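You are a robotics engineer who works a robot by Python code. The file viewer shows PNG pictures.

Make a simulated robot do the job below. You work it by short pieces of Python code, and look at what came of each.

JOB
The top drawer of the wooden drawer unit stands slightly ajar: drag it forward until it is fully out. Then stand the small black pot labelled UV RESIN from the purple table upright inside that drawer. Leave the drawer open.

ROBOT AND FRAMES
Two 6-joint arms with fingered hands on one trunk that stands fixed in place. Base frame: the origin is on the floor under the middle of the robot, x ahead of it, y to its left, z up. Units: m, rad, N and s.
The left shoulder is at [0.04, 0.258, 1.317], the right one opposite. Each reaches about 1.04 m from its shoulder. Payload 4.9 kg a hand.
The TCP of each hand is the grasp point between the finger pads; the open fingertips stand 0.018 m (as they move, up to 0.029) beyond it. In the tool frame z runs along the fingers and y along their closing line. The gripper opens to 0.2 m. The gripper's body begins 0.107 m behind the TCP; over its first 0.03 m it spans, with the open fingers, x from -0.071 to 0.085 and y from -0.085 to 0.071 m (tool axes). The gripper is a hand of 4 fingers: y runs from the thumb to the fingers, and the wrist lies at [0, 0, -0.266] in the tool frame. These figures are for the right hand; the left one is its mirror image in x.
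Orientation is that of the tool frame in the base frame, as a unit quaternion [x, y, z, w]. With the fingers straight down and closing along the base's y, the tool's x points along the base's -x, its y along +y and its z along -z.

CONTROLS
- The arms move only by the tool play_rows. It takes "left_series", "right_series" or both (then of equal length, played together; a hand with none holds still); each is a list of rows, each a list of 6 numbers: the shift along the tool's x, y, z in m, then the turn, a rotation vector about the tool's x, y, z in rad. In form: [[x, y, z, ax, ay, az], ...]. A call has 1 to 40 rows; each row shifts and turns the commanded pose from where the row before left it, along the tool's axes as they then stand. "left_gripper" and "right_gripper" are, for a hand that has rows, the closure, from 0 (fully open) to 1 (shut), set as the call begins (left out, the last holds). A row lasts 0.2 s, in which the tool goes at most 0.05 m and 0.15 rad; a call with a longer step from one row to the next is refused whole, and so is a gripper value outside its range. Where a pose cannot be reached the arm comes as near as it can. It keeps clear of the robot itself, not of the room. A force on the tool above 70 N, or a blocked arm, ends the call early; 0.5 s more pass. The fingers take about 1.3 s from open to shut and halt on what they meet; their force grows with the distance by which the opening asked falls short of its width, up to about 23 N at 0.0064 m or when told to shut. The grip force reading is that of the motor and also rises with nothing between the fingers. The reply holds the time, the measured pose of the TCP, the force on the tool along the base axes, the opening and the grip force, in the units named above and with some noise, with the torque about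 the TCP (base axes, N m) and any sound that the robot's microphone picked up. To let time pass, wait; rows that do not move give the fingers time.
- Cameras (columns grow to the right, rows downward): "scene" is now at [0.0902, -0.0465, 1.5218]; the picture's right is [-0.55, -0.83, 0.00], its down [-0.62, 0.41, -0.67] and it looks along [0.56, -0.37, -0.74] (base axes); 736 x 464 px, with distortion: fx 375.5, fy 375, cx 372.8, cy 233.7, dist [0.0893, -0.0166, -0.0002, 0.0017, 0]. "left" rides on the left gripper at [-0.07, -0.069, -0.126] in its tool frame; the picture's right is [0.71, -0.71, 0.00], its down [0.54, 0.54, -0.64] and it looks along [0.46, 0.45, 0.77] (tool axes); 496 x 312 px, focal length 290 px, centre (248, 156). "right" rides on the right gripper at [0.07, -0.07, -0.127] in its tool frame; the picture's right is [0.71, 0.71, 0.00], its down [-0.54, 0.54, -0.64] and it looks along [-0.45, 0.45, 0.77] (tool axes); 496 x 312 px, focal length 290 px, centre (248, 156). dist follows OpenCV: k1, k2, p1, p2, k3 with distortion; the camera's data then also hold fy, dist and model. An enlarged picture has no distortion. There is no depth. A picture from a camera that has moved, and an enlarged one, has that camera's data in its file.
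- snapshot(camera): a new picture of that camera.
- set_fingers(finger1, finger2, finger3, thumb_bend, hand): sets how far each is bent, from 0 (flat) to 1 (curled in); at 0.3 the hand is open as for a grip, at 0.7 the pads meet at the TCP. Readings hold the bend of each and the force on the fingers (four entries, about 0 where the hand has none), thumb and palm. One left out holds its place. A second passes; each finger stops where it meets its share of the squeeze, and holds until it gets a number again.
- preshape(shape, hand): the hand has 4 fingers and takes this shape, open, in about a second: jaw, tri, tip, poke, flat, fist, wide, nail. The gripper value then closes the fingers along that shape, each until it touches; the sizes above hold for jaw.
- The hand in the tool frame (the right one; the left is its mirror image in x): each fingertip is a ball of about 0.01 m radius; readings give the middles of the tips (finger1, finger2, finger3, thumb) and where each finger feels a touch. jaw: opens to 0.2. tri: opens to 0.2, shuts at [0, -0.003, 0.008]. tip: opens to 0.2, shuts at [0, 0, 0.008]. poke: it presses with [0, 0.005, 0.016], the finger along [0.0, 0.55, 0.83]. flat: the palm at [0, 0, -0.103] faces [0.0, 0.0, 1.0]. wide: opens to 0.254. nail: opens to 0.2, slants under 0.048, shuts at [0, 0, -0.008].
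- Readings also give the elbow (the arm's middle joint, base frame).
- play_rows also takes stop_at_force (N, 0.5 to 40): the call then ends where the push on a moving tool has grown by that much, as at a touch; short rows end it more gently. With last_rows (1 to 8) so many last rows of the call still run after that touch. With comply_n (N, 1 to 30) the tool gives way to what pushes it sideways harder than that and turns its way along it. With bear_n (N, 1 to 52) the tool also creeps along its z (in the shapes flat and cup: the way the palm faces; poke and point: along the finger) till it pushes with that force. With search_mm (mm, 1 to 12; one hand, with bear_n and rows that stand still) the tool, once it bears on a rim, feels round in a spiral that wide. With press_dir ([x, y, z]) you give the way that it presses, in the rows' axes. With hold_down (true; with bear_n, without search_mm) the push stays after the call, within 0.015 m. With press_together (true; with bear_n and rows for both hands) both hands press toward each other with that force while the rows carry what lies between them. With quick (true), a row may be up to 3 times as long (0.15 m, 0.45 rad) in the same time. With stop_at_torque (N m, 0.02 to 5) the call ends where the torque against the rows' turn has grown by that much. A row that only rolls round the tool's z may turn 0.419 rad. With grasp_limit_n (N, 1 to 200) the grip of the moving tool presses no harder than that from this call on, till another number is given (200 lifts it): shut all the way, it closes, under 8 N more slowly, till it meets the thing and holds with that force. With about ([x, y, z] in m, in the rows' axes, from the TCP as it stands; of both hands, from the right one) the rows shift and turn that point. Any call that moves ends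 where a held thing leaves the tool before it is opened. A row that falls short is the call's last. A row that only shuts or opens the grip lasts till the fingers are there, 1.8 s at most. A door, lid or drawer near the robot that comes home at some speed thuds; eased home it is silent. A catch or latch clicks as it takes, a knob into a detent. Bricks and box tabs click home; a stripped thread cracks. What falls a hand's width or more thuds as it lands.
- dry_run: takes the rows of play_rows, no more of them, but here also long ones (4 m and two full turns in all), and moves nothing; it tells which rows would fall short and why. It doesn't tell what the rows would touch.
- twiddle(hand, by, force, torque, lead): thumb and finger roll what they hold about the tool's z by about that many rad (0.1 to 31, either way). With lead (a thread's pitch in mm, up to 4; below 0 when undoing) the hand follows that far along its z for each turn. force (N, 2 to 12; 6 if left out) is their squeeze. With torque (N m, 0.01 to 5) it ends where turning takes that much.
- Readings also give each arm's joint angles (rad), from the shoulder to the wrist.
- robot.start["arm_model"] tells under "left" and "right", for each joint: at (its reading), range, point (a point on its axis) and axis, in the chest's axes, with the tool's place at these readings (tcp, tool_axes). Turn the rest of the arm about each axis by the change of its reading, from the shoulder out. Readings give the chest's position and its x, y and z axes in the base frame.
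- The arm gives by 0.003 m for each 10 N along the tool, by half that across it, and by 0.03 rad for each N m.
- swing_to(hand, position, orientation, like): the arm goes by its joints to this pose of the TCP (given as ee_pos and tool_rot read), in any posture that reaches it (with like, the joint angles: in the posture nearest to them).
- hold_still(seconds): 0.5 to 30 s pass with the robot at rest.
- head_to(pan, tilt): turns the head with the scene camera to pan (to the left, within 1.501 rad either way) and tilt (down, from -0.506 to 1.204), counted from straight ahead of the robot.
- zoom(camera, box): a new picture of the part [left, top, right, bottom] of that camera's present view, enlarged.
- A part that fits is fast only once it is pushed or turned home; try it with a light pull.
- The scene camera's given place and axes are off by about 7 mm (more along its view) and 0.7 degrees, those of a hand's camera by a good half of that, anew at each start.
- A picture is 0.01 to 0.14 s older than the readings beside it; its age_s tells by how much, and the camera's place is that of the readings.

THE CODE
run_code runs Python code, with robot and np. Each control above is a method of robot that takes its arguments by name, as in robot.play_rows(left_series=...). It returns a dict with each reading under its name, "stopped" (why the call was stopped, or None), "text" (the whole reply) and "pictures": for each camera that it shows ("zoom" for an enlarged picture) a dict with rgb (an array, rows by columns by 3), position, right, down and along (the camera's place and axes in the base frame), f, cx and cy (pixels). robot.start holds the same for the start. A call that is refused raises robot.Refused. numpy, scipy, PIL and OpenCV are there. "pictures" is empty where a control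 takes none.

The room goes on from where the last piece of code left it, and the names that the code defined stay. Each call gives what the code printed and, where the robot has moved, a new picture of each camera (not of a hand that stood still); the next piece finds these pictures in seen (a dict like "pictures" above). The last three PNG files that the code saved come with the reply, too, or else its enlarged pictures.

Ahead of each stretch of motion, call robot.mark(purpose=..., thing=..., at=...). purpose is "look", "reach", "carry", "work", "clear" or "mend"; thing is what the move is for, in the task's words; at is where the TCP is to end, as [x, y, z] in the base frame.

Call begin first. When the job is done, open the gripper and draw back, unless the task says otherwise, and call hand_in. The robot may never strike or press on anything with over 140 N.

Request:
begin()

```text
The code runs in /workdir/runs/start0.
time: 0.0
left_ee_pos: [0.7362, 0.2579, 0.8946]
left_tool_rot: [0.001, 1.0, 0.001, 0.0]
left_ft_force: [-0.8, 0.5, -0.6]
left_torque: [-0.03, -0.01, 0.0]
left_opening: 0.2
left_grip_force: 0.1
left_shape: jaw
left_bend: [0.3, 0.3, 0.3, 0.3]
left_finger forces: [0.1, 0.1, 0.0, 0.1, 0.0, 0.0]
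left_fingertips: [[-0.1101, -0.0001, 0.0084], [-0.0003, 0.1096, 0.0084], [0.1096, -0.0003, 0.0077], [0.0002, -0.1101, 0.0079]]
left_joint angles: [0.852, 0.0, 0.0, 0.962, 0.827, -2.281, 2.398]
left_elbow: [0.3436, 0.2577, 1.0959]
right_ee_pos: [0.4856, -0.5543, 1.0076]
right_tool_rot: [0.26, 0.966, 0.0, 0.0]
right_ft_force: [-0.9, -0.2, 0.5]
right_torque: [0.02, 0.01, 0.04]
right_opening: 0.2
right_grip_force: 0.0
right_shape: jaw
right_bend: [0.3, 0.3, 0.3, 0.3]
right_finger forces: [0.0, 0.0, 0.0, 0.0, 0.0, 0.1]
right_fingertips: [[0.1089, 0.0002, 0.0085], [0.0, 0.1094, 0.0082], [-0.1094, 0.0005, 0.0079], [-0.0003, -0.1097, 0.0082]]
right_joint angles: [0.199, 1.154, 0.0, 1.777, 2.072, -2.346, 0.023]
right_elbow: [0.1044, -0.6012, 1.1752]
chest position: [-0.0007, -0.0005, 1.3164]
chest axes: [[1.0, 0.0, 0.0], [0.0, 1.0, 0.0], [0.0, 0.0, 1.0]]
head pan, tilt: [-0.585, 0.838]
at 0 s; pictures: scene, right, left
```

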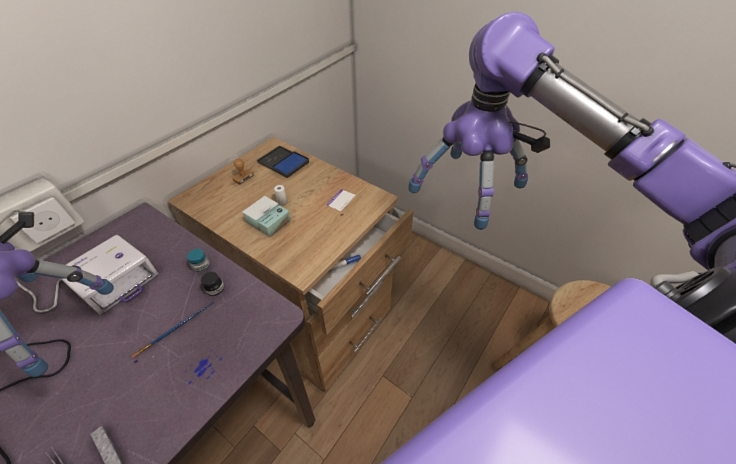

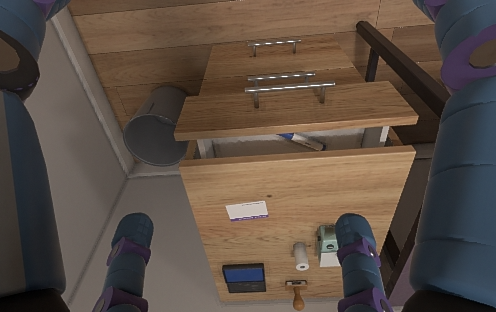

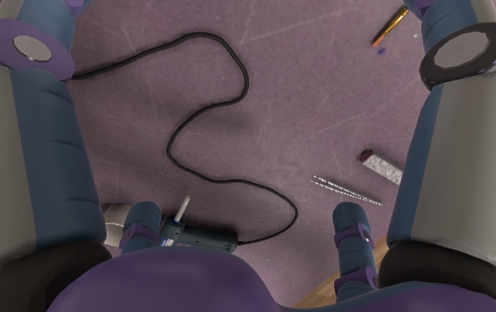

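```python
import numpy as np, json
from PIL import Image
s=robot.start
print(s.keys())
for k,p in s['pictures'].items():
    print(k,{a:(b if a!='rgb' else b.shape) for a,b in p.items()})
print(s['arm_model'])
z=robot.zoom(camera='scene',box=[160,225,260,315])
Image.fromarray(z['pictures']['zoom']['rgb']).save('z1.png')
print({a:(b if a!='rgb' else b.shape) for a,b in z['pictures']['zoom'].items()})
z2=robot.zoom(camera='scene',box=[280,185,440,365])
Image.fromarray(z2['pictures']['zoom']['rgb']).save('z2.png')
z3=robot.zoom(camera='right',box=[160,20,430,190])
Image.fromarray(z3['pictures']['zoom']['rgb']).save('z3.png')
```

```text
dict_keys(['stopped', 'text', 'time', 'left_ee_pos', 'left_tool_rot', 'left_ft_force', 'left_torque', 'left_opening', 'left_grip_force', 'left_shape', 'left_bend', 'left_finger forces', 'left_fingertips', 'left_joint angles', 'left_elbow', 'right_ee_pos', 'right_tool_rot', 'right_ft_force', 'right_torque', 'right_opening', 'right_grip_force', 'right_shape', 'right_bend', 'right_finger forces', 'right_fingertips', 'right_joint angles', 'right_elbow', 'chest position', 'chest axes', 'head pan, tilt', 'pictures', 'arm_model'])
scene {'position': array([ 0.0902, -0.0465,  1.5218]), 'right': array([-0.5522, -0.8337,  0.    ]), 'down': array([-0.6197,  0.4105, -0.6689]), 'along': array([ 0.5577, -0.3694, -0.7434]), 'f': 375.5, 'cx': 372.8, 'cy': 233.7, 'fy': 375.0, 'dist': array([ 0.0893, -0.0166, -0.0002,  0.0017,  0.    ]), 'model': 'radial', 'age_s': 0.037, 'rgb': (464, 736, 3)}
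right {'position': array([ 0.39  , -0.5792,  1.1341]), 'right': array([-2.573e-01,  9.663e-01,  4.000e-04]), 'down': array([0.7408, 0.197 , 0.6421]), 'along': array([ 0.6204,  0.1656, -0.7666]), 'f': 290.4, 'cx': 248.0, 'cy': 156.0, 'age_s': 0.028, 'rgb': (312, 496, 3)}
left {'position': array([0.8061, 0.1892, 1.0215]), 'right': array([-0.7073, -0.7069, -0.0018]), 'down': array([-0.5424,  0.5411,  0.6426]), 'along': array([-0.4533,  0.4556, -0.7662]), 'f': 290.4, 'cx': 248.0, 'cy': 156.0, 'age_s': 0.036, 'rgb': (312, 496, 3)}
{'left': {'at': [0.85102, -0.00017, 0.0, 0.96203, 0.82764, -2.28167, 2.39896], 'range': [[-1.15192, 2.96706], [-0.40143, 2.56563], [0.0, 0.0], [0.03491, 2.51327], [-2.86234, 2.86234], [-2.86234, 2.86234], [-3.00197, 3.00197]], 'point': [[0.04, 0.1816, 0.0], [0.04, 0.2581, 0.0], [0.1242, 0.2581, -0.0738], [0.3422, 0.2581, -0.2213], [0.4737, 0.258, -0.2226], [0.7363, 0.258, -0.1577], [0.7363, 0.2581, -0.2127]], 'axis': [[0.0, -1.0, 0.0], [0.6592, 0.0, 0.752], [0.0, 0.0, 0.0], [-0.0001, -1.0, 0.0001], [-0.9708, 0.0001, -0.24], [-0.6386, -0.5858, 0.499], [-0.0009, -0.0011, 1.0]], 'slides': [False, False, False, False, False, False, False], 'tcp': [0.7365, 0.2583, -0.4234], 'tool_axes': [[-1.0, 0.0005, -0.0009], [0.0005, 1.0, 0.0011], [0.0009, 0.0011, -1.0]]}, 'right': {'at': [0.19932, 1.15296, 0.0, 1.77727, 2.07188, -2.3466, 0.02251], 'range': [[-1.15192, 2.96706], [-0.40143, 2.56563], [0.0, 0.0], [0.03491, 2.51327], [-2.86234, 2.86234], [-2.86234, 2.86234], [-3.00197, 3.00197]], 'point': [[0.04, -0.1817, 0.0], [0.04, -0.2581, 0.0], [0.049, -0.3604, -0.0445], [0.1021, -0.5992, -0.1419], [0.2313, -0.6046, -0.1183], [0.4864, -0.554, -0.0438], [0.4864, -0.554, -0.0988]], 'axis': [[0.0, -1.0, 0.0], [-0.9802, 0.0, -0.198], [0.0, 0.0, 0.0], [-0.181, -0.4057,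 0.8959], [0.9429, 0.1874, 0.2753], [0.7592, -0.4169, -0.4997], [0.0005, -0.0001, -1.0]], 'slides': [False, False, False, False, False, False, False], 'tcp': [0.4865, -0.554, -0.3095], 'tool_axes': [[-0.8654, 0.5011, -0.0005], [0.5011, 0.8654, 0.0001], [0.0005, -0.0001, -1.0]]}}
{'position': array([ 0.0902, -0.0465,  1.5218]), 'right': array([-0.5522, -0.8337,  0.    ]), 'down': array([-0.6197,  0.4105, -0.6689]), 'along': array([ 0.5577, -0.3694, -0.7434]), 'f': 1939.2, 'cx': 1193.3, 'cy': 44.5, 'age_s': 0.037, 'rgb': (461, 736, 3)}
at 0 s; pictures: z1.png, z2.png, z3.png
```

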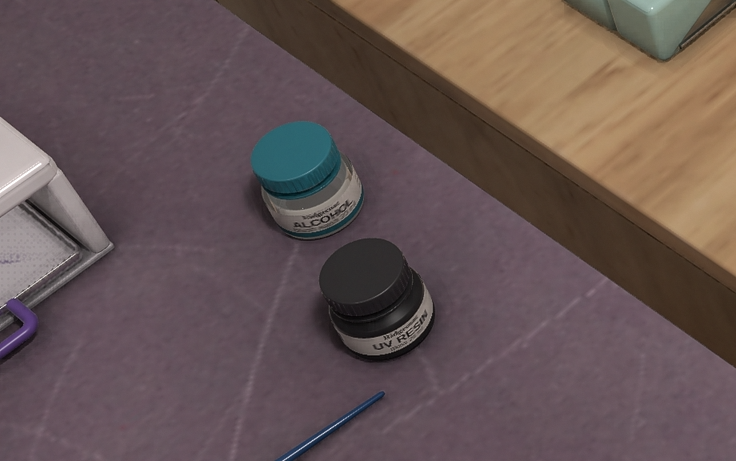

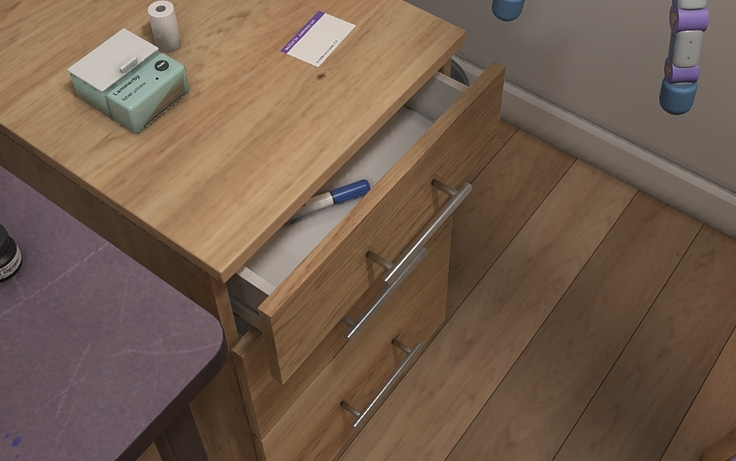

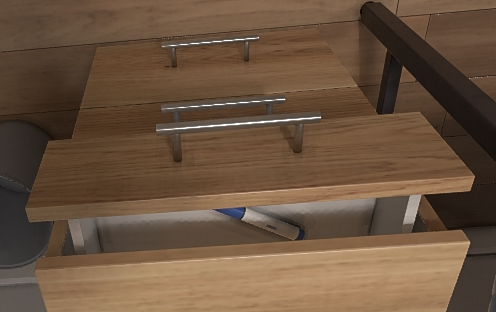

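```python
import cv2
from scipy.spatial.transform import Rotation as R
def ray(p,u,v):
    if 'dist' in p and p['dist'] is not None and np.any(p['dist']):
        K=np.array([[p['f'],0,p['cx']],[0,p.get('fy',p['f']),p['cy']],[0,0,1]])
        x,y=cv2.undistortPoints(np.array([[[u,v]]],float),K,np.array(p['dist']))[0,0]
    else:
        x=(u-p['cx'])/p['f']; y=(v-p['cy'])/p['f']
    d=np.array(p['along'])+x*np.array(p['right'])+y*np.array(p['down'])
    return np.array(p['position']),d/np.linalg.norm(d)
def tri(*rs):
    A=np.zeros((3,3));b=np.zeros(3)
    for o,d in rs:
        M=np.eye(3)-np.outer(d,d);A+=M;b+=M@o
    X=np.linalg.solve(A,b)
    return X,[round(float(np.linalg.norm(np.cross(X-o,d))),4) for o,d in rs]
def onz(r,z):
    o,d=r;return o+d*(z-o[2])/d[2]
def proj(p,X):
    d=np.array(X)-p['position'];x=d@p['right']/(d@p['along']);y=d@p['down']/(d@p['along'])
    if 'dist' in p:
        k1,k2,p1,p2,k3=p['dist'];r2=x*x+y*y;c=1+k1*r2+k2*r2*r2
        x,y=x*c+2*p1*x*y+p2*(r2+2*x*x),y*c+p1*(r2+2*y*y)+2*p2*x*y
    return np.array([p['cx']+p['f']*x,p['cy']+p.get('fy',p['f'])*y])
np.set_printoptions(precision=4,suppress=True)
Z1=z['pictures']['zoom'];Z2=z2['pictures']['zoom'];Z3=z3['pictures']['zoom']
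pairs={'handle near end(left)':((387,280),(321,117)),'handle far end':((470,186),(157,129)),
'post near base':((369,255),(297,151)),'post far base':((435,183),(177,160)),
'front top near outer':((270,317),(474,176)),'front top far outer':((504,66),(26,207)),
'front top near inner':((259,308),(471,190)),'front top far inner':((493,62),(28,221)),
'front bottom near':((283,384),(420,112)),
'top corner near':((221,274),(470,241)),'top corner far':((466,32),(36,269)),
'pen cap end':((368,185),(213,207)),
'h3 near':((355,426),(259,38)),'h3 far':((419,345),(162,45)),
'h2 near':((349,336),(285,100)),
}
for k,(a,b) in pairs.items():
    print(k,*tri(ray(Z2,*a),ray(Z3,*b)))
def zoom(cam,box,name):
    r=robot.zoom(camera=cam,box=box)['pictures']['zoom'];Image.fromarray(r['rgb']).save(name);return r
ZA=zoom('scene',[345,240,415,310],'z1.png')
ZB=zoom('right',[235,70,345,125],'z2.png')
ZC=zoom('scene',[0,130,330,464],'z3.png')
```

```text
handle near end(left) [ 0.5866 -0.3556  0.6213] [0.0022, 0.0022]
handle far end [ 0.6491 -0.515   0.61  ] [0.0022, 0.0022]
post near base [ 0.6322 -0.3599  0.6126] [0.0037, 0.0037]
post far base [ 0.6792 -0.4837  0.6085] [0.0039, 0.0039]
front top near outer [ 0.5784 -0.2133  0.6882] [0.0029, 0.0029]
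front top far outer [ 0.7432 -0.6336  0.6701] [0.0018, 0.0018]
front top near inner [ 0.5919 -0.2086  0.6911] [0.0031, 0.0031]
front top far inner [ 0.7617 -0.6298  0.6666] [0.0037, 0.0037]
front bottom near [ 0.5787 -0.2133  0.547 ] [0.0029, 0.0029]
top corner near [ 0.6342 -0.1912  0.714 ] [0.0038, 0.0038]
top corner far [ 0.7959 -0.6106  0.7022] [0.004, 0.004]
pen cap end [ 0.7344 -0.4208  0.5956] [0.0074, 0.0074]
h3 near [ 0.6487 -0.3326  0.1737] [0.004, 0.004]
h3 far [ 0.7131 -0.4922  0.1542] [0.0018, 0.0018]
h2 near [ 0.6469 -0.3339  0.4351] [0.0036, 0.0036]
at 0 s; pictures: z1.png, z2.png, z3.png
```

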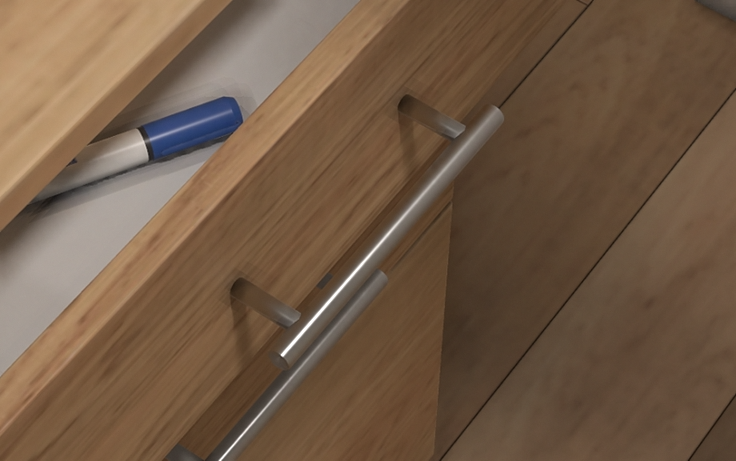

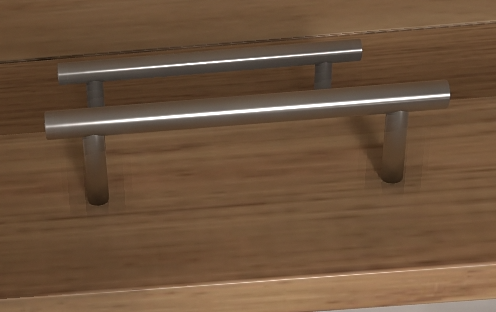

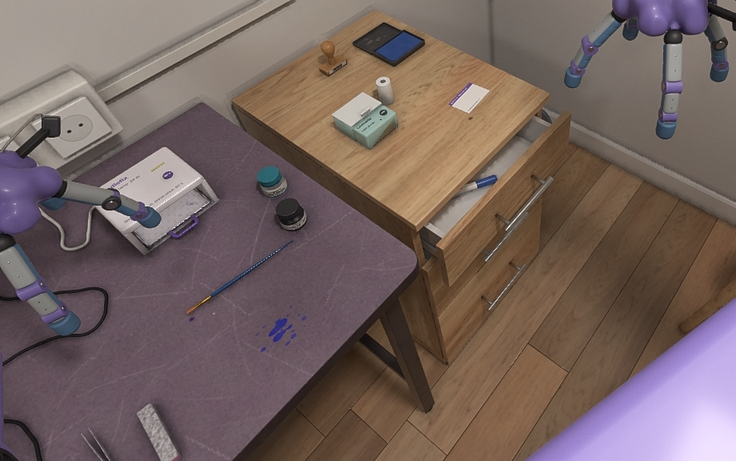

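```python
def tips(r,h):
    Rm=R.from_quat(r[h+'_tool_rot']).as_matrix();return np.array(r[h+'_ee_pos'])+np.array(r[h+'_fingertips'])@Rm.T
ZD=zoom('scene',[395,135,545,235],'z1.png')
ZE=zoom('scene',[0,265,150,385],'z2.png')
for nm,Z,h in (('z1.png',ZD,'right'),('z2.png',ZE,'left')):
    im=Z['rgb'].copy()
    for t in tips(s,h):
        q=proj(Z,t);rad=0.01*Z['f']/((t-Z['position'])@Z['along']);print(h,t,q,rad)
        cv2.circle(im,tuple(int(round(a)) for a in q),int(rad),(255,255,0),1)
    Image.fromarray(im).save(nm)
P=s['pictures']['right'];im=cv2.resize(P['rgb'],None,fx=2,fy=2,interpolation=cv2.INTER_CUBIC)
for t in tips(s,'right'):
    q=proj(P,t);rad=0.01*P['f']/((t-P['position'])@P['along']);print(t,q,rad)
    cv2.circle(im,tuple(int(round(a*2)) for a in q),int(rad*2),(255,255,0),1)
Image.fromarray(im).save('z3.png')
```

```text
right [ 0.3915 -0.4995  0.9991] [433.4594 399.5526] 24.030906931345005
right [ 0.5405 -0.4597  0.9994] [136.2136 236.9533] 21.962583918801624
right [ 0.5805 -0.6088  0.9997] [322.1589  83.8396] 20.01358402322889
right [ 0.4308 -0.6493  0.9994] [608.8804 217.9494] 21.719415377801425
left [0.8463 0.2576 0.8862] [168.2715  37.5737] 18.994721216061528
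left [0.7367 0.3675 0.8864] [-90.6961 307.2908] 21.840720213266753
left [0.6266 0.2578 0.8869] [203.0724 372.6038] 22.54545123687429
left [0.7358 0.1478 0.8865] [430.4688  87.2777] 19.526496050353966
[ 0.3915 -0.4995  0.9991] [437.1115 -16.451 ] 24.686869464894677
[ 0.5405 -0.4597  0.9994] [350.9291 221.1482] 13.417645927883576
[ 0.5805 -0.6088  0.9997] [143.7558 221.7534] 13.425736055775346
[ 0.4308 -0.6493  0.9994] [ 53.5408 -18.0162] 24.829502015817567
at 0 s; pictures: z1.png, z2.png, z3.png
```

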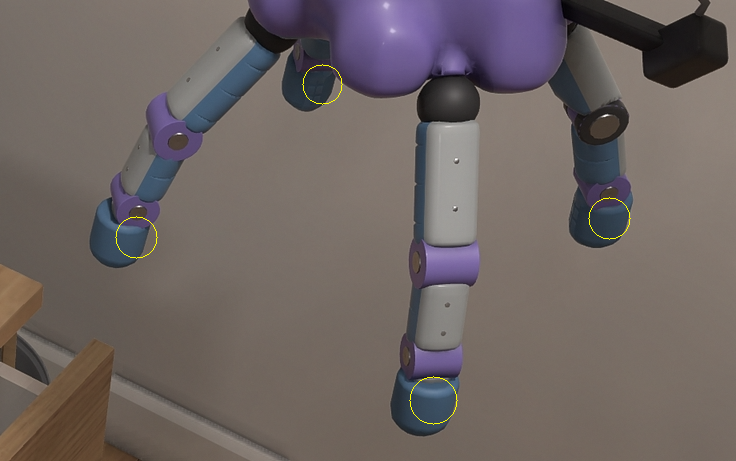

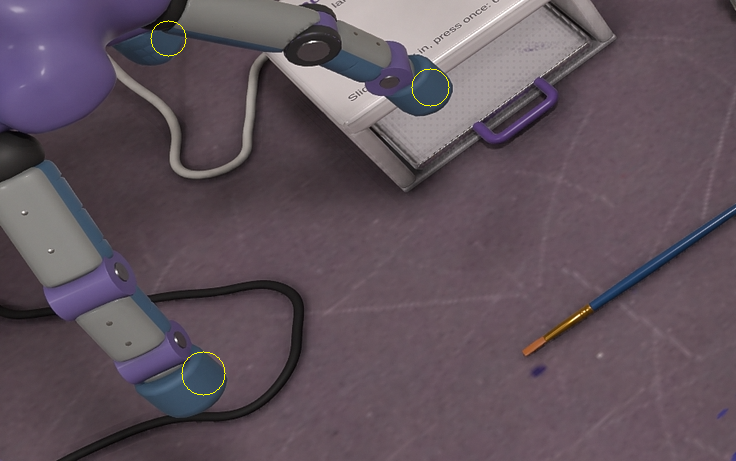

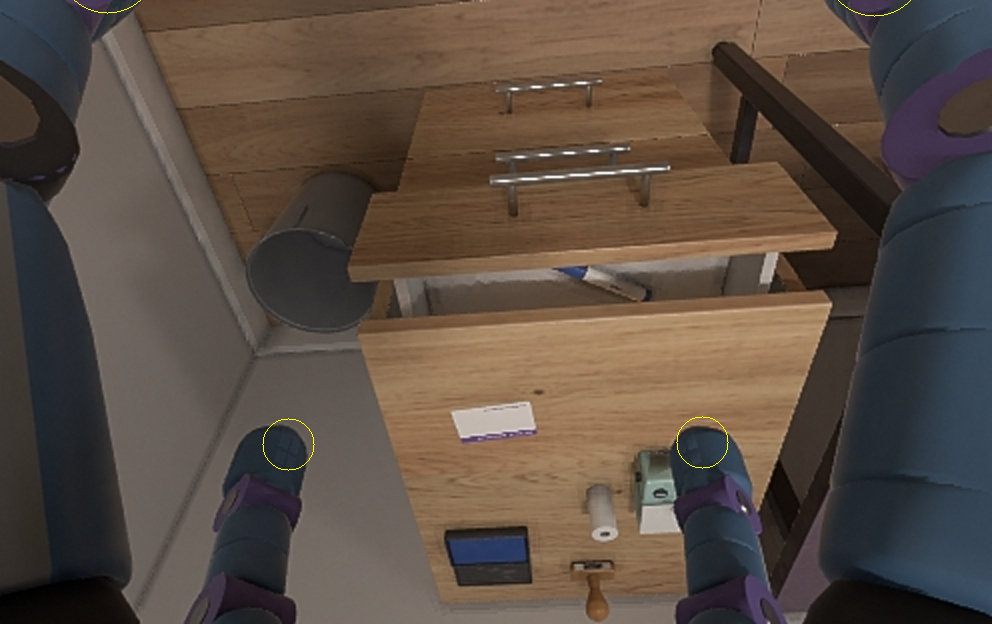

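```python
ZF=zoom('right',[320,65,430,165],'z1.png')
ZG=zoom('right',[160,85,270,175],'z2.png')
ZH=zoom('scene',[285,265,365,400],'z3.png')
```

```text
at 0 s; pictures: z1.png, z2.png, z3.png
```

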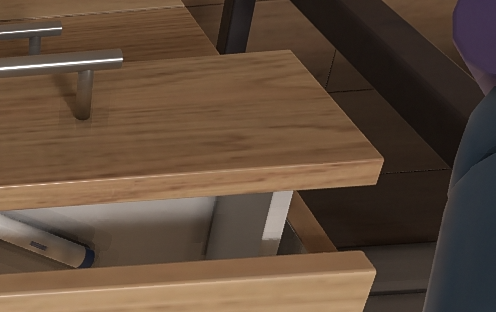

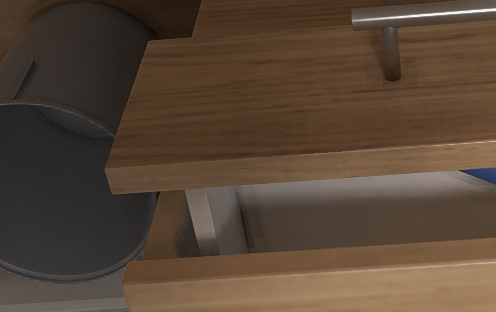

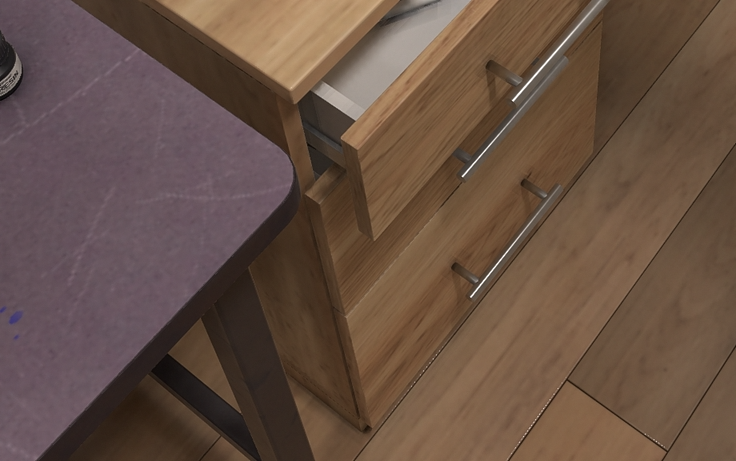

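```python
ZI=zoom('scene',[365,185,435,235],'z1.png')
ZJ=zoom('scene',[285,275,355,345],'z2.png')
ZK=zoom('scene',[180,243,240,300],'z3.png')
```

```text
at 0 s; pictures: z1.png, z2.png, z3.png
```

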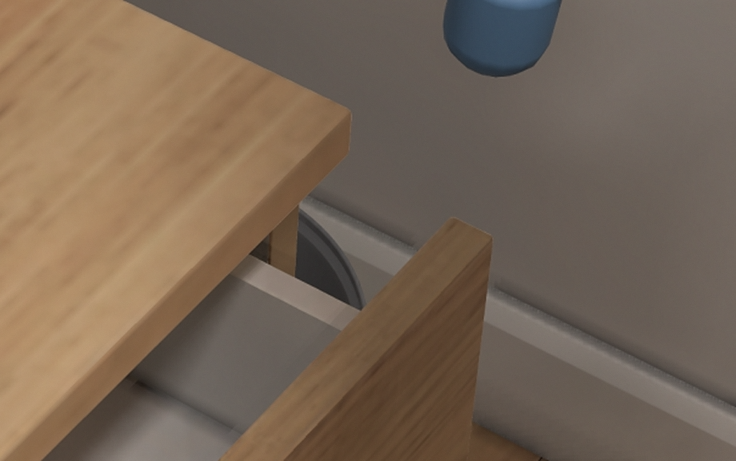

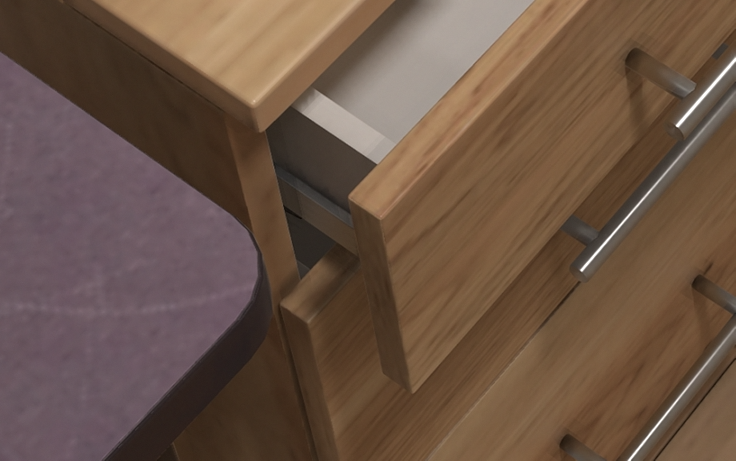

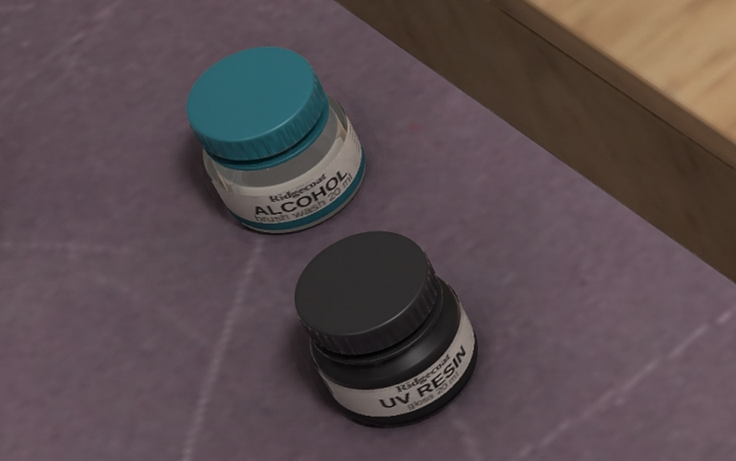

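```python
from scipy.optimize import least_squares
def corr(p,c):
    # c: 3 shift in camera axes, 3 rotation in camera axes
    q=dict(p);M=np.array([p['right'],p['down'],p['along']]).T
    U,_,Vt=np.linalg.svd(M);M=U@Vt
    M2=M@R.from_rotvec(c[3:]).as_matrix()
    q['position']=p['position']+M@c[:3];q['right'],q['down'],q['along']=M2.T
    return q
names=['x0','y0','yaw','W','zt','zb','t','hu','hz','hl','ps','tu','tw','tz','h2u','h2z','h3z']
x0=np.array([0.66,-0.423,0.374,0.225,0.68,0.54,0.018,0.035,0.615,0.085,0.065,-0.06,0.225,0.71,-0.03,0.43,0.165])
def dpt(g,u,w,zz):
    c,s_=np.cos(g['yaw']),np.sin(g['yaw'])
    return np.array([g['x0'],g['y0'],0])+u*np.array([-c,-s_,0])+w*np.array([-s_,c,0])+np.array([0,0,zz])
obs=[ # cam, pic, uv, fn
('s',ZJ,(381,221),lambda g:dpt(g,0,g['W'],g['zt'])),('r',ZF,(383,160),lambda g:dpt(g,0,g['W'],g['zt'])),
('s',ZJ,(349,198),lambda g:dpt(g,-g['t'],g['W'],g['zt'])),('r',ZF,(377,184),lambda g:dpt(g,-g['t'],g['W'],g['zt'])),
('s',ZJ,(413,394),lambda g:dpt(g,0,g['W'],g['zb'])),('r',ZF,(290,50),lambda g:dpt(g,0,g['W'],g['zb'])),
('s',ZI,(492,238),lambda g:dpt(g,0,-g['W'],g['zt'])),('r',ZG,(105,168),lambda g:dpt(g,0,-g['W'],g['zt'])),
('s',ZI,(453,217),lambda g:dpt(g,-g['t'],-g['W'],g['zt'])),('r',ZG,(111,194),lambda g:dpt(g,-g['t'],-g['W'],g['zt'])),
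('r',ZG,(148,41),lambda g:dpt(g,0,-g['W'],g['zb'])),
('s',ZJ,(252,107),lambda g:dpt(g,g['tu'],g['tw'],g['tz'])),('r',ZF,(376,268),lambda g:dpt(g,g['tu'],g['tw'],g['tz'])),
('s',ZI,(352,111),lambda g:dpt(g,g['tu'],-g['tw'],g['tz'])),('r',ZG,(123,284),lambda g:dpt(g,g['tu'],-g['tw'],g['tz'])),
('s',ZA,(280,360),lambda g:dpt(g,g['hu'],g['hl'],g['hz'])),('r',ZB,(450,94),lambda g:dpt(g,g['hu'],g['hl'],g['hz'])),
('s',ZA,(494,114),lambda g:dpt(g,g['hu'],-g['hl'],g['hz'])),('r',ZB,(46,126),lambda g:dpt(g,g['hu'],-g['hl'],g['hz'])),
('s',ZA,(239,288),lambda g:dpt(g,0,g['ps'],g['hz'])),('r',ZB,(392,175),lambda g:dpt(g,0,g['ps'],g['hz'])),
('s',ZA,(406,104),lambda g:dpt(g,0,-g['ps'],g['hz'])),('r',ZB,(98,197),lambda g:dpt(g,0,-g['ps'],g['hz'])),
('s',ZJ,(579,274),lambda g:dpt(g,g['h2u'],g['hl'],g['h2z'])),('r',ZB,(362,50),lambda g:dpt(g,g['h2u'],g['hl'],g['h2z'])),
('s',ZA,(379,277),lambda g:dpt(g,g['h2u'],-g['hl'],g['h2z'])),('r',ZB,(58,74),lambda g:dpt(g,g['h2u'],-g['hl'],g['h2z'])),
('s',ZH,(473,298),lambda g:dpt(g,g['h2u'],g['hl'],g['h3z'])),('r',Z3,(259,38),lambda g:dpt(g,g['h2u'],g['hl'],g['h3z'])),
('s',ZH,(559,187),lambda g:dpt(g,g['h2u'],-g['hl'],g['h3z'])),('r',Z3,(162,45),lambda g:dpt(g,g['h2u'],-g['hl'],g['h3z'])),
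]
tr=tips(s,'right');tl=tips(s,'left')
tipobs=[(ZD,(423,404),tr[0]),(ZD,(117,240),tr[1]),(ZD,(307,87),tr[2]),(ZD,(599,220),tr[3]),(ZE,(421,88),tl[3]),(ZE,(186,381),tl[2])]
def res(x):
    g=dict(zip(names,x[12:]));c={'s':x[:6],'r':x[6:12]}
    r=[]
    for cam,p,uv,fn in obs:
        r+=list((proj(corr(p,c[cam]),fn(g))-uv)/p['f']/0.0012)
    for p,uv,X in tipobs:
        r+=list((proj(corr(p,c['s']),X)-uv)/p['f']/0.004)
    r+=list(x[:3]/np.array([0.004,0.004,0.007]))+list(x[3:6]/0.008)+list(x[6:9]/0.0025)+list(x[9:12]/0.0045)
    return np.array(r)
sol=least_squares(res,np.r_[np.zeros(12),x0])
cS=sol.x[:6];cR=sol.x[6:12];G=dict(zip(names,sol.x[12:]))
sd=np.sqrt(np.diag(np.linalg.inv(sol.jac.T@sol.jac)))
print(cS,cR);print({k:(round(v,4),round(e,4)) for (k,v),e in zip(G.items(),sd[12:])});print(np.round(sol.fun,1))
print('handle',dpt(G,G['hu'],0,G['hz']))
# table height from left + scene cameras
ZL=zoom('left',[350,0,450,65],'z1.png')
ZM=zoom('left',[300,130,420,215],'z2.png')
ZN=zoom('scene',[20,335,170,464],'z3.png')
```

```text
[ 0.0017  0.0029 -0.0012  0.0067  0.0045  0.003 ] [ 0.0017 -0.0022  0.0018  0.005   0.0034 -0.0043]
{'x0': (np.float64(0.6458), np.float64(0.0025)), 'y0': (np.float64(-0.4234), np.float64(0.0018)), 'yaw': (np.float64(0.3514), np.float64(0.003)), 'W': (np.float64(0.2175), np.float64(0.0012)), 'zt': (np.float64(0.6968), np.float64(0.0036)), 'zb': (np.float64(0.5572), np.float64(0.0045)), 't': (np.float64(0.0166), np.float64(0.0006)), 'hu': (np.float64(0.0372), np.float64(0.0006)), 'hz': (np.float64(0.6241), np.float64(0.004)), 'hl': (np.float64(0.084), np.float64(0.0005)), 'ps': (np.float64(0.0642), np.float64(0.0006)), 'tu': (np.float64(-0.0606), np.float64(0.0011)), 'tw': (np.float64(0.2189), np.float64(0.0013)), 'tz': (np.float64(0.7201), np.float64(0.0037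)), 'h2u': (np.float64(-0.0229), np.float64(0.0012)), 'h2z': (np.float64(0.4449), np.float64(0.0054)), 'h3z': (np.float64(0.1927), np.float64(0.0074))}
[ 0.3 -0.6  1.7 -0.8  0.  -0.3 -0.5 -0.1  0.4  0.1  1.4 -0.5  0.9 -0.6
  0.4  0.1  0.4 -0.4  1.8 -0.6  0.6 -0.3  0.5  0.4 -0.6  1.1  0.3  0.2
 -0.8 -0.6 -0.8  0.8 -2.2 -0.   0.  -0.1 -0.2 -0.4 -0.9  0.2 -0.1  1.
 -0.7 -0.   0.   1.  -0.2  0.3 -0.5 -0.2  0.5 -0.7 -0.1  0.1 -1.7  0.5
 -0.4 -1.2  1.  -0.6 -0.9  1.1 -0.5 -0.2  0.9  0.3  0.2  0.4 -0.7  0.3
 -0.4  1.2  0.5  0.1  0.4  0.7 -0.2  0.8  0.6  0.4  0.7 -0.9  0.7  1.1
  0.8 -1. ]
handle [ 0.6109 -0.4362  0.6241]
at 0 s; pictures: z1.png, z2.png, z3.png
```

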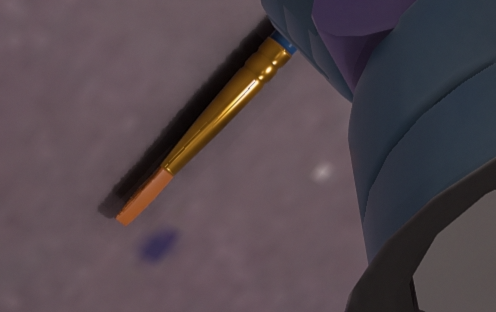

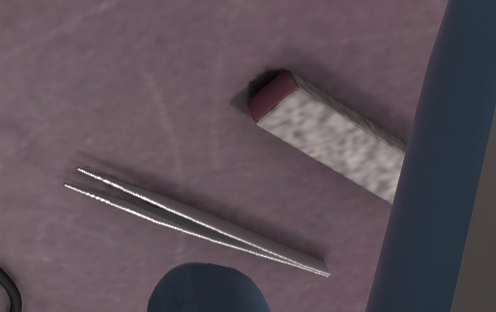

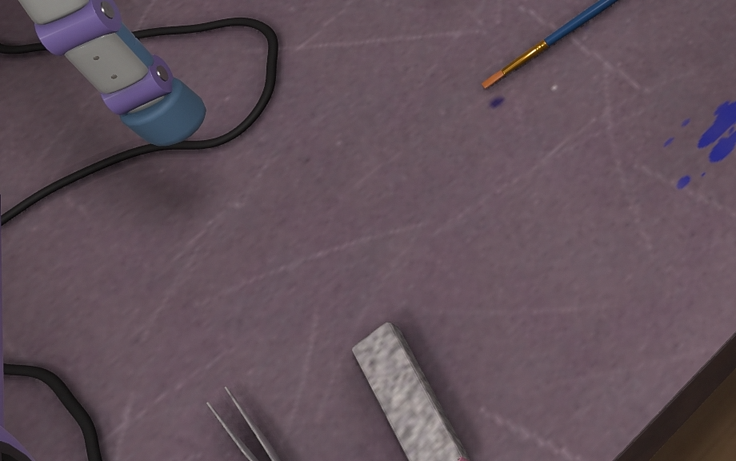

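```python
ZNc=corr(ZN,cS)
for a,b in (((497,102),(ZL,158,246)),((554,88),(ZL,322,173)),((226,388),(ZM,78,169)),((208,403),(ZM,65,184))):
    print(tri(ray(ZNc,*a),ray(*b)))
ZKc=corr(ZK,cS)
for zt in (0.74,0.75,0.76):
    for h in (0.035,0.04,0.045):
        a=onz(ray(ZKc,364,283),zt+h);b=onz(ray(ZKc,254,95),zt+h)
        print(zt,h,a,b,proj(ZKc,[a[0],a[1],zt]), 142/ZKc['f']*((a-ZKc['position'])@ZKc['along']))
```

```text
(array([0.647 , 0.1693, 0.7472]), [0.0024, 0.0024])
(array([0.6375, 0.14  , 0.7468]), [0.0026, 0.0026])
(array([0.5622, 0.3132, 0.7504]), [0.0009, 0.0009])
(array([0.5594, 0.3212, 0.7504]), [0.0007, 0.0007])
0.74 0.035 [ 0.7485 -0.021   0.775 ] [ 0.839  -0.0152  0.775 ] [400.0361 350.2195] 0.04224945073732999
0.74 0.04 [ 0.744  -0.0212  0.78  ] [ 0.834  -0.0154  0.78  ] [405.2906 360.0209] 0.04196618176588828
0.74 0.045 [ 0.7396 -0.0214  0.785 ] [ 0.8289 -0.0156  0.785 ] [410.5723 369.8732] 0.041682912794446574
0.75 0.035 [ 0.7396 -0.0214  0.785 ] [ 0.8289 -0.0156  0.785 ] [400.5122 351.1076] 0.041682912794446574
0.75 0.04 [ 0.7352 -0.0215  0.79  ] [ 0.8239 -0.0159  0.79  ] [405.8375 361.0412] 0.041399643823004866
0.75 0.045 [ 0.7307 -0.0217  0.795 ] [ 0.8189 -0.0161  0.795 ] [411.1909 371.0269] 0.04111637485156315
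0.76 0.035 [ 0.7307 -0.0217  0.795 ] [ 0.8189 -0.0161  0.795 ] [401.001  352.0194] 0.04111637485156315
0.76 0.04 [ 0.7263 -0.0219  0.8   ] [ 0.8138 -0.0163  0.8   ] [406.3992 362.0888] 0.04083310588012145
0.76 0.045 [ 0.7219 -0.022   0.805 ] [ 0.8088 -0.0165  0.805 ] [411.8261 372.2118] 0.04054983690867974
at 0 s; pictures: none, as the robot has not moved
```

```python
def circ(p,c,r,n=60):
    return np.array([proj(p,[c[0]+r*np.cos(a),c[1]+r*np.sin(a),c[2]]) for a in np.linspace(0,2*np.pi,n)])
def overlay(p,cs,name):
    im=p['rgb'].copy()
    for c,r,col in cs:
        cv2.polylines(im,[np.round(circ(p,c,r)*8).astype(np.int32)],False,col,1,cv2.LINE_AA,3)
    Image.fromarray(im).save(name)
ZT=0.748
h=0.04
a=onz(ray(ZKc,364,283),ZT+h);b=onz(ray(ZKc,254,95),ZT+h);print(a,b)
overlay(ZKc,[(a,0.0195,(255,255,0)),([a[0],a[1],ZT+0.002],0.0225,(0,255,0)),([a[0],a[1],ZT+0.018],0.0225,(255,0,0)),(b,0.0195,(255,255,0)),([b[0],b[1],ZT+0.002],0.0225,(0,255,0))],'z1.png')
Sc=corr(s['pictures']['scene'],cS)
for nm,uv,zz in (('table corner near right',(304,318),ZT),('table far right',(146,202),ZT),('table front',(172,463),ZT),('lamp corner',(158,274),ZT),('lamp corner2',(100,314),ZT),('lamp top',(143,258),ZT+0.05),('brush end',(214,303),ZT),('stool',(578,300),0.45),('stool leg',(497,365),0),('wall/floor',(552,300),0),('wall/floor2',(420,237),0),('printer',(265,212),0.76),('printer',(269,236),0.72),('roll',(280,203),0.72)):
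    print(nm,onz(ray(Sc,*uv),zz))
ZO=zoom('scene',[480,250,736,410],'z2.png')
```

```text
[ 0.7369 -0.0215  0.788 ] [ 0.8259 -0.0158  0.788 ]
table corner near right [ 0.5415 -0.1616  0.748 ]
table far right [1.1453 0.0432 0.748 ]
table front [0.4175 0.1513 0.748 ]
lamp corner [0.8552 0.0789 0.748 ]
lamp corner2 [0.8097 0.2085 0.748 ]
lamp top [0.8743 0.0879 0.798 ]
brush end [ 0.6958 -0.0061  0.748 ]
stool [ 0.2848 -0.982   0.45  ]
stool leg [ 0.3504 -0.8366  0.    ]
wall/floor [ 0.431  -1.2777  0.    ]
wall/floor2 [ 1.0754 -1.0193  0.    ]
printer [ 0.905  -0.2226  0.76  ]
printer [ 0.8501 -0.2023  0.72  ]
roll [ 0.96  -0.286  0.72 ]
at 0 s; pictures: z1.png, z2.png
```

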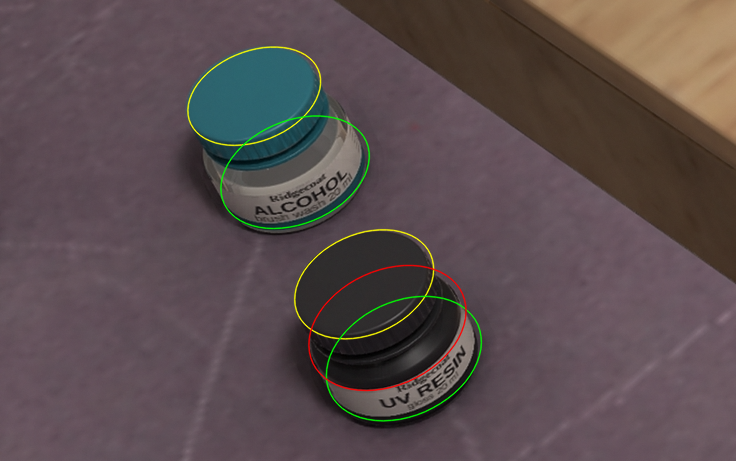

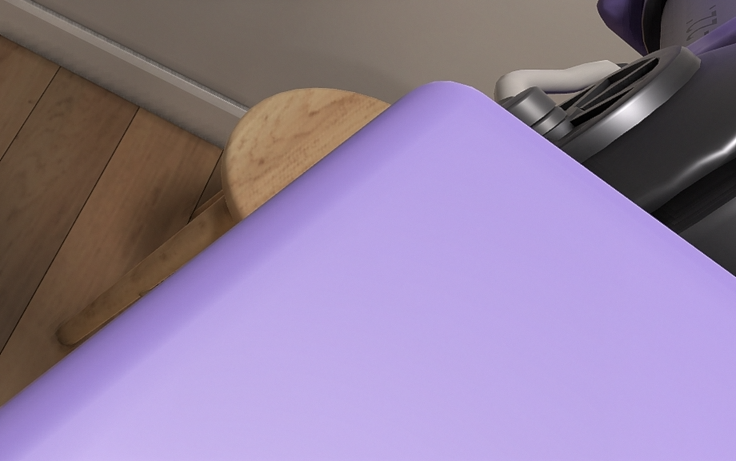

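```python
from scipy.spatial.transform import Slerp
U=np.array([-np.cos(G['yaw']),-np.sin(G['yaw']),0]);Wd=np.array([-np.sin(G['yaw']),np.cos(G['yaw']),0]);UP=np.array([0,0,1.])
def uw(X):
    d=np.array(X)-dpt(G,0,0,0);return np.array([d@U,d@Wd,d[2]])
print('back corners',uw(onz(ray(Sc,168,202),0.72)),uw(onz(ray(Sc,272,138),0.72)))
am=s['arm_model']['right'];chest=np.array([0,0,1.317])
def fk(q):
    T=np.eye(4);pts=[]
    for i in range(7):
        ax=np.array(am['axis'][i]);pt=np.array(am['point'][i]);pts.append(T[:3,:3]@pt+T[:3,3]+chest)
        if np.linalg.norm(ax)<0.5: continue
        Rm=R.from_rotvec(ax/np.linalg.norm(ax)*(q[i]-am['at'][i])).as_matrix()
        A=np.eye(4);A[:3,:3]=Rm;A[:3,3]=pt-Rm@pt;T=T@A
    return T[:3,:3]@am['tcp']+T[:3,3]+chest,T[:3,:3]@np.array(am['tool_axes']).T,np.array(pts)
lo=np.array([r[0] for r in am['range']]);hi=np.array([r[1] for r in am['range']]);idx=[0,1,3,4,5,6]
def ik(p,Rm,q0):
    def f(x):
        q=np.zeros(7);q[idx]=x;a,b,_=fk(q)
        return np.r_[a-p,0.3*R.from_matrix(b@Rm.T).as_rotvec()]
    r=least_squares(f,np.clip(np.array(q0)[idx],lo[idx]+1e-4,hi[idx]-1e-4),bounds=(lo[idx],hi[idx]))
    q=np.zeros(7);q[idx]=r.x;return q,np.linalg.norm(r.fun)
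def pose(r,h='right'): return np.array(r[h+'_ee_pos']),R.from_quat(r[h+'_tool_rot']).as_matrix()
def torows(p0,R0,ps,Rs):
    rows=[]
    for p,Rm in zip(ps,Rs):
        rows.append([float(a) for a in np.r_[R0.T@(p-p0),R.from_matrix(R0.T@Rm).as_rotvec()]]);p0,R0=p,Rm
    return rows
def Rh(th):
    th=np.radians(th);zt=-U*np.cos(th)-UP*np.sin(th);up=-U*np.sin(th)+UP*np.cos(th)
    y=(up+Wd)/np.sqrt(2);return np.array([np.cross(y,zt),y,zt]).T
H=dpt(G,G['hu'],0,G['hz']);p0,R0=pose(s)
print(Rh(90),R0)
for th in (25,30,35,40,45):
    q=s['right_joint angles']
    print('th',th)
    for d in (0,0.1,0.2,0.3,0.38):
        q,e=ik(H+U*d,Rh(th),q);print('  ',d,q,round(e,4),uw(fk(q)[2][3]),proj(Sc,H+U*d))
print(robot.dry_run(right_series=torows(p0,R0,[H-0.07*Rh(35)[:,2],H,H+U*0.2,H+U*0.36],[Rh(35)]*4))['text'])
```

```text
back corners [-0.6156  0.2179  0.72  ] [-0.6188 -0.2128  0.72  ]
[[-0.9073  0.4205  0.    ]
 [ 0.4205  0.9073  0.    ]
 [-0.      0.     -1.    ]] [[-0.8649  0.5019  0.    ]
 [ 0.5019  0.8649  0.    ]
 [ 0.      0.     -1.    ]]
th 25
   0 [ 0.0391  0.4141  0.      0.892   2.3106 -0.6829 -2.5728] 0.0 [0.5203 0.2068 0.9769] [383.4074 275.3048]
   0.1 [-0.2059  0.5191  0.      1.0624  2.5478 -0.6889 -2.6765] 0.0 [0.6077 0.2016 0.9931] [412.5104 292.3687]
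   0.2 [-0.4178  0.615   0.      1.1325  2.8572 -0.7531 -2.8488] 0.0 [0.674  0.1938 1.0251] [444.1292 310.9535]
   0.3 [-0.5387  0.7003  0.      1.1399  2.8623 -0.8008 -2.7863] 0.0468 [0.7057 0.1786 1.0553] [478.7596 331.3576]
   0.38 [-0.5859  0.7363  0.      1.0646  2.8623 -0.8999 -2.745 ] 0.0838 [0.7161 0.1716 1.0685] [509.044  349.2369]
th 30
   0 [ 0.0175  0.4265  0.      0.9804  2.0517 -0.6212 -2.3384] 0.0 [0.5287 0.2054 0.9779] [383.4074 275.3048]
   0.1 [-0.2306  0.5409  0.      1.1475  2.3177 -0.6007 -2.4783] 0.0 [0.6167 0.1974 0.9981] [412.5104 292.3687]
   0.2 [-0.4533  0.6485  0.      1.222   2.6964 -0.6288 -2.7308] 0.0 [0.6841 0.1867 1.0353] [444.1292 310.9535]
   0.3 [-0.6002  0.7319  0.      1.2174  2.8623 -0.7051 -2.7995] 0.028 [0.7195 0.1742 1.0694] [478.7596 331.3576]
   0.38 [-0.6506  0.7667  0.      1.145   2.8623 -0.8009 -2.7557] 0.0657 [0.7294 0.1676 1.0833] [509.044  349.2369]
th 35
   0 [ 0.0097  0.4352  0.      1.0486  1.781  -0.6091 -2.0723] 0.0 [0.5322 0.2035 0.979 ] [383.4074 275.3048]
   0.1 [-0.243   0.5594  0.      1.2175  2.0456 -0.5561 -2.2187] 0.0 [0.6217 0.193  1.0021] [412.5104 292.3687]
   0.2 [-0.4774  0.68    0.      1.2983  2.4774 -0.5314 -2.5409] 0.0 [0.6905 0.1792 1.0442] [444.1292 310.9535]
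   0.3 [-0.665   0.7715  0.      1.2988  2.8623 -0.6022 -2.812 ] 0.0101 [0.7322 0.1673 1.0863] [478.7596 331.3576]
   0.38 [-0.7163  0.8032  0.      1.2257  2.8623 -0.6983 -2.7662] 0.0484 [0.7409 0.1616 1.1   ] [509.044  349.2369]
th 40
   0 [ 0.0139  0.4397  0.      1.1     1.537  -0.6439 -1.8147] 0.0 [0.5314 0.2016 0.9798] [383.4074 275.3048]
   0.1 [-0.2442  0.5734  0.      1.2741  1.7677 -0.5621 -1.9317] 0.0 [0.6229 0.1887 1.0049] [412.5104 292.3687]
   0.2 [-0.4904  0.7081  0.      1.363   2.1932 -0.4739 -2.2669] 0.0 [0.6936 0.1718 1.0515] [444.1292 310.9535]
   0.3 [-0.7168  0.8181  0.      1.3782  2.7887 -0.4911 -2.7552] 0.0 [0.7398 0.1571 1.1032] [478.7596 331.3576]
   0.38 [-0.7838  0.8477  0.      1.3075  2.8623 -0.5909 -2.7749] 0.0319 [0.7501 0.153  1.119 ] [509.044  349.2369]
th 45
   0 [ 0.0287  0.4395  0.      1.1362  1.3439 -0.7149 -1.5952] 0.0 [0.5267 0.2    0.9804] [383.4074 275.3048]
   0.1 [-0.2347  0.5818  0.      1.3183  1.5308 -0.6157 -1.6667] 0.0 [0.6207 0.1851 1.0062] [412.5104 292.3687]
   0.2 [-0.4923  0.7311  0.      1.4166  1.879  -0.4699 -1.9394] 0.0 [0.6938 0.165  1.0567] [444.1292 310.9535]
   0.3 [-0.7377  0.86    0.      1.4426  2.5405 -0.3969 -2.5235] 0.0 [0.7402 0.1461 1.1148] [478.7596 331.3576]
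   0.38 [-0.8534  0.9032  0.      1.3902  2.8623 -0.4787 -2.7789] 0.0167 [0.756  0.141  1.1404] [509.044  349.2369]
right hand would fall short: row 4 (row 4: joint 4 at its end (1 is at the shoulder); short by 0.077 m and 0.0 rad; another posture of the arm reaches the last pose)
right fingertips at the last pose, as now bent (base frame): [[0.212, -0.501, 0.556], [0.295, -0.47, 0.682], [0.348, -0.615, 0.682], [0.265, -0.646, 0.555]]
at 0 s; pictures: scene
```

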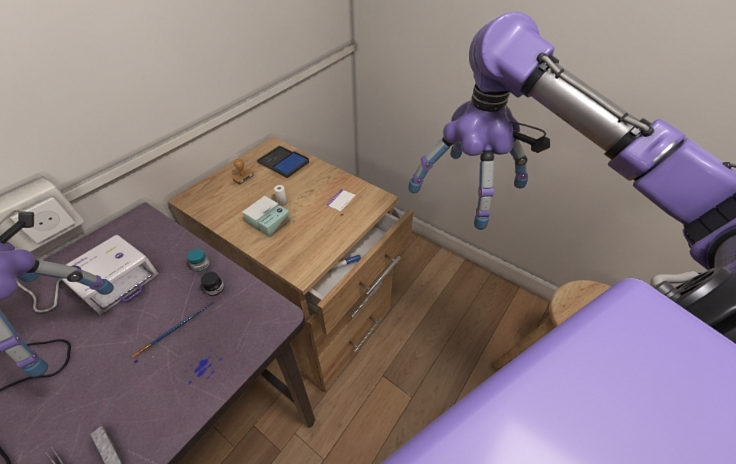

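```python
for th in (50,55,60,65):
    q=s['right_joint angles']
    print('th',th)
    for d in (0,0.1,0.2,0.3,0.35,0.4,0.45):
        q,e=ik(H+U*d,Rh(th),q);print('  ',d,q,round(e,4),fk(q)[2][3],fk(q)[2][5])
POT=np.array([0.7369,-0.0215,ZT])
def Rp(yaw,tilt,az):
    # y axis heading yaw (deg) with fingers down, then lean so that the fingers point toward azimuth az
    y=np.array([np.cos(np.radians(yaw)),np.sin(np.radians(yaw)),0]);zt=-UP
    M=np.array([np.cross(y,zt),y,zt]).T
    d=np.array([np.cos(np.radians(az)),np.sin(np.radians(az)),0])
    return R.from_rotvec(np.cross(-UP,d)*np.radians(tilt)).as_matrix()@M
for tilt in (0,4,6,8,10,12,15):
    q,e=ik(POT+[0,0,0.022],Rp(55,tilt,15),s['right_joint angles']);print(tilt,q,round(e,4),fk(q)[2][3])
```

```text
th 50
   0 [ 0.0528  0.4344  0.      1.1582  1.2016 -0.8095 -1.4205] 0.0 [ 0.0906 -0.4152  0.9807] [ 0.4505 -0.495   0.8276]
   0.1 [-0.2153  0.5839  0.      1.3506  1.3555 -0.7051 -1.4512] 0.0 [ 0.0055 -0.4639  1.0059] [ 0.3566 -0.5295  0.8276]
   0.2 [-0.4829  0.7472  0.      1.4597  1.6063 -0.5213 -1.6307] 0.0 [-0.0581 -0.5117  1.0593] [ 0.2627 -0.5639  0.8276]
   0.3 [-0.7473  0.8973  0.      1.4971  2.1846 -0.3485 -2.1631] 0.0 [-0.0941 -0.5498  1.124 ] [ 0.1688 -0.5983  0.8276]
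   0.35 [-0.8692  0.9542  0.      1.4899  2.6506 -0.3347 -2.5896] 0.0 [-0.1036 -0.5626  1.1527] [ 0.1219 -0.6155  0.8276]
   0.4 [-0.9328  0.9683  0.      1.4457  2.8623 -0.395  -2.7676] 0.0116 [-0.1103 -0.5656  1.1647] [ 0.0849 -0.6333  0.8232]
   0.45 [-0.9464  0.9524  0.      1.3704  2.8623 -0.4821 -2.7533] 0.0324 [-0.1163 -0.5622  1.1639] [ 0.0553 -0.6529  0.8152]
th 55
   0 [ 0.0854  0.4244  0.      1.1666  1.0985 -0.9174 -1.2841] 0.0 [ 0.1017 -0.4118  0.981 ] [ 0.4678 -0.4887  0.8417]
   0.1 [-0.1865  0.5791  0.      1.3714  1.2346 -0.8176 -1.2851] 0.0 [ 0.0143 -0.4624  1.004 ] [ 0.3739 -0.5231  0.8417]
   0.2 [-0.4624  0.7547  0.      1.4924  1.4138 -0.6158 -1.3874] 0.0 [-0.0519 -0.5138  1.0591] [ 0.28   -0.5575  0.8417]
   0.3 [-0.7445  0.9269  0.      1.542   1.8006 -0.3663 -1.7462] 0.0 [-0.0877 -0.5566  1.1301] [ 0.1861 -0.592   0.8417]
   0.35 [-0.8799  0.9979  0.      1.5412  2.248  -0.2799 -2.1787] 0.0 [-0.095  -0.5717  1.1629] [ 0.1392 -0.6092  0.8417]
   0.4 [-1.0022  1.0487  0.      1.5232  2.8398 -0.2807 -2.7306] 0.0 [-0.0991 -0.5816  1.1892] [ 0.0922 -0.6264  0.8417]
   0.45 [-1.0189  1.022   0.      1.4507  2.8623 -0.3658 -2.7465] 0.0193 [-0.1086 -0.5765  1.187 ] [ 0.0608 -0.6449  0.8321]
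th 60
   0 [ 0.1255  0.4099  0.      1.1614  1.0217 -1.031  -1.177 ] 0.0 [ 0.1154 -0.4069  0.9815] [ 0.4861 -0.482   0.8542]
   0.1 [-0.1495  0.5673  0.      1.3807  1.1522 -0.9435 -1.1574] 0.0 [ 0.0255 -0.4587  1.0009] [ 0.3923 -0.5164  0.8542]
   0.2 [-0.4312  0.7526  0.      1.5148  1.2921 -0.7384 -1.2088] 0.0 [-0.0441 -0.5132  1.0559] [ 0.2984 -0.5508  0.8542]
   0.3 [-0.7284  0.9459  0.      1.5774  1.519  -0.4468 -1.4081] 0.0 [-0.0809 -0.5608  1.1323] [ 0.2045 -0.5852  0.8542]
   0.35 [-0.8771  1.0325  0.      1.5832  1.7907 -0.2999 -1.6816] 0.0 [-0.0861 -0.5785  1.1695] [ 0.1575 -0.6024  0.8542]
   0.4 [-1.0165  1.1008  0.      1.5721  2.401  -0.2096 -2.2829] 0.0 [-0.0864 -0.5908  1.2002] [ 0.1106 -0.6197  0.8542]
   0.45 [-1.0929  1.1083  0.      1.5266  2.8623 -0.251  -2.7252] 0.0078 [-0.0927 -0.5921  1.2113] [ 0.0694 -0.6372  0.8493]
th 65
   0 [ 0.1722  0.3913  0.      1.1425  0.9612 -1.1447 -1.0916] 0.0 [ 0.1314 -0.4005  0.9828] [ 0.5055 -0.4749  0.8649]
   0.1 [-0.1053  0.5489  0.      1.3786  1.094  -1.0759 -1.0574] 0.0 [ 0.0391 -0.4529  0.997 ] [ 0.4116 -0.5093  0.8649]
   0.2 [-0.3903  0.7403  0.      1.5269  1.2173 -0.8782 -1.0772] 0.0 [-0.0345 -0.5099  1.0498] [ 0.3177 -0.5437  0.8649]
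   0.3 [-0.6985  0.9515  0.      1.6033  1.3586 -0.5693 -1.1809] 0.0 [-0.0742 -0.562   1.1301] [ 0.2238 -0.5782  0.8649]
   0.35 [-0.8589  1.0536  0.      1.6159  1.4859 -0.3903 -1.3118] 0.0 [-0.0783 -0.5825  1.1717] [ 0.1768 -0.5954  0.8649]
   0.4 [-1.0159  1.1424  0.      1.6117  1.805  -0.2222 -1.643 ] 0.0 [-0.0745 -0.5976  1.2075] [ 0.1299 -0.6126  0.8649]
   0.45 [-1.1519  1.1997  0.      1.5884  2.7125 -0.1509 -2.5425] 0.0006 [-0.0703 -0.6059  1.232 ] [ 0.0832 -0.6299  0.8643]
0 [ 1.0923 -0.3059  0.      0.1695  0.2903 -1.4977 -0.2103] 0.0109 [ 0.371  -0.1458  1.1822]
4 [ 0.9915 -0.3105  0.      0.3429  0.2749 -1.5349 -0.2112] 0.0 [ 0.3553 -0.1441  1.1499]
6 [ 0.8951 -0.3169  0.      0.51    0.2691 -1.5838 -0.2126] 0.0 [ 0.3372 -0.1419  1.1208]
8 [ 0.8306 -0.3225  0.      0.617   0.257  -1.595  -0.2239] 0.0 [ 0.3234 -0.1399  1.1025]
10 [ 0.7778 -0.3277  0.      0.7014  0.2425 -1.5914 -0.2395] 0.0 [ 0.3113 -0.138   1.0883]
12 [ 0.7316 -0.3326  0.      0.7726  0.2269 -1.5788 -0.2577] 0.0 [ 0.3    -0.1363  1.0764]
15 [ 0.6701 -0.3397  0.      0.8629  0.2024 -1.5487 -0.2883] 0.0 [ 0.2842 -0.1338  1.0616]
at 0 s; pictures: none, as the robot has not moved
```

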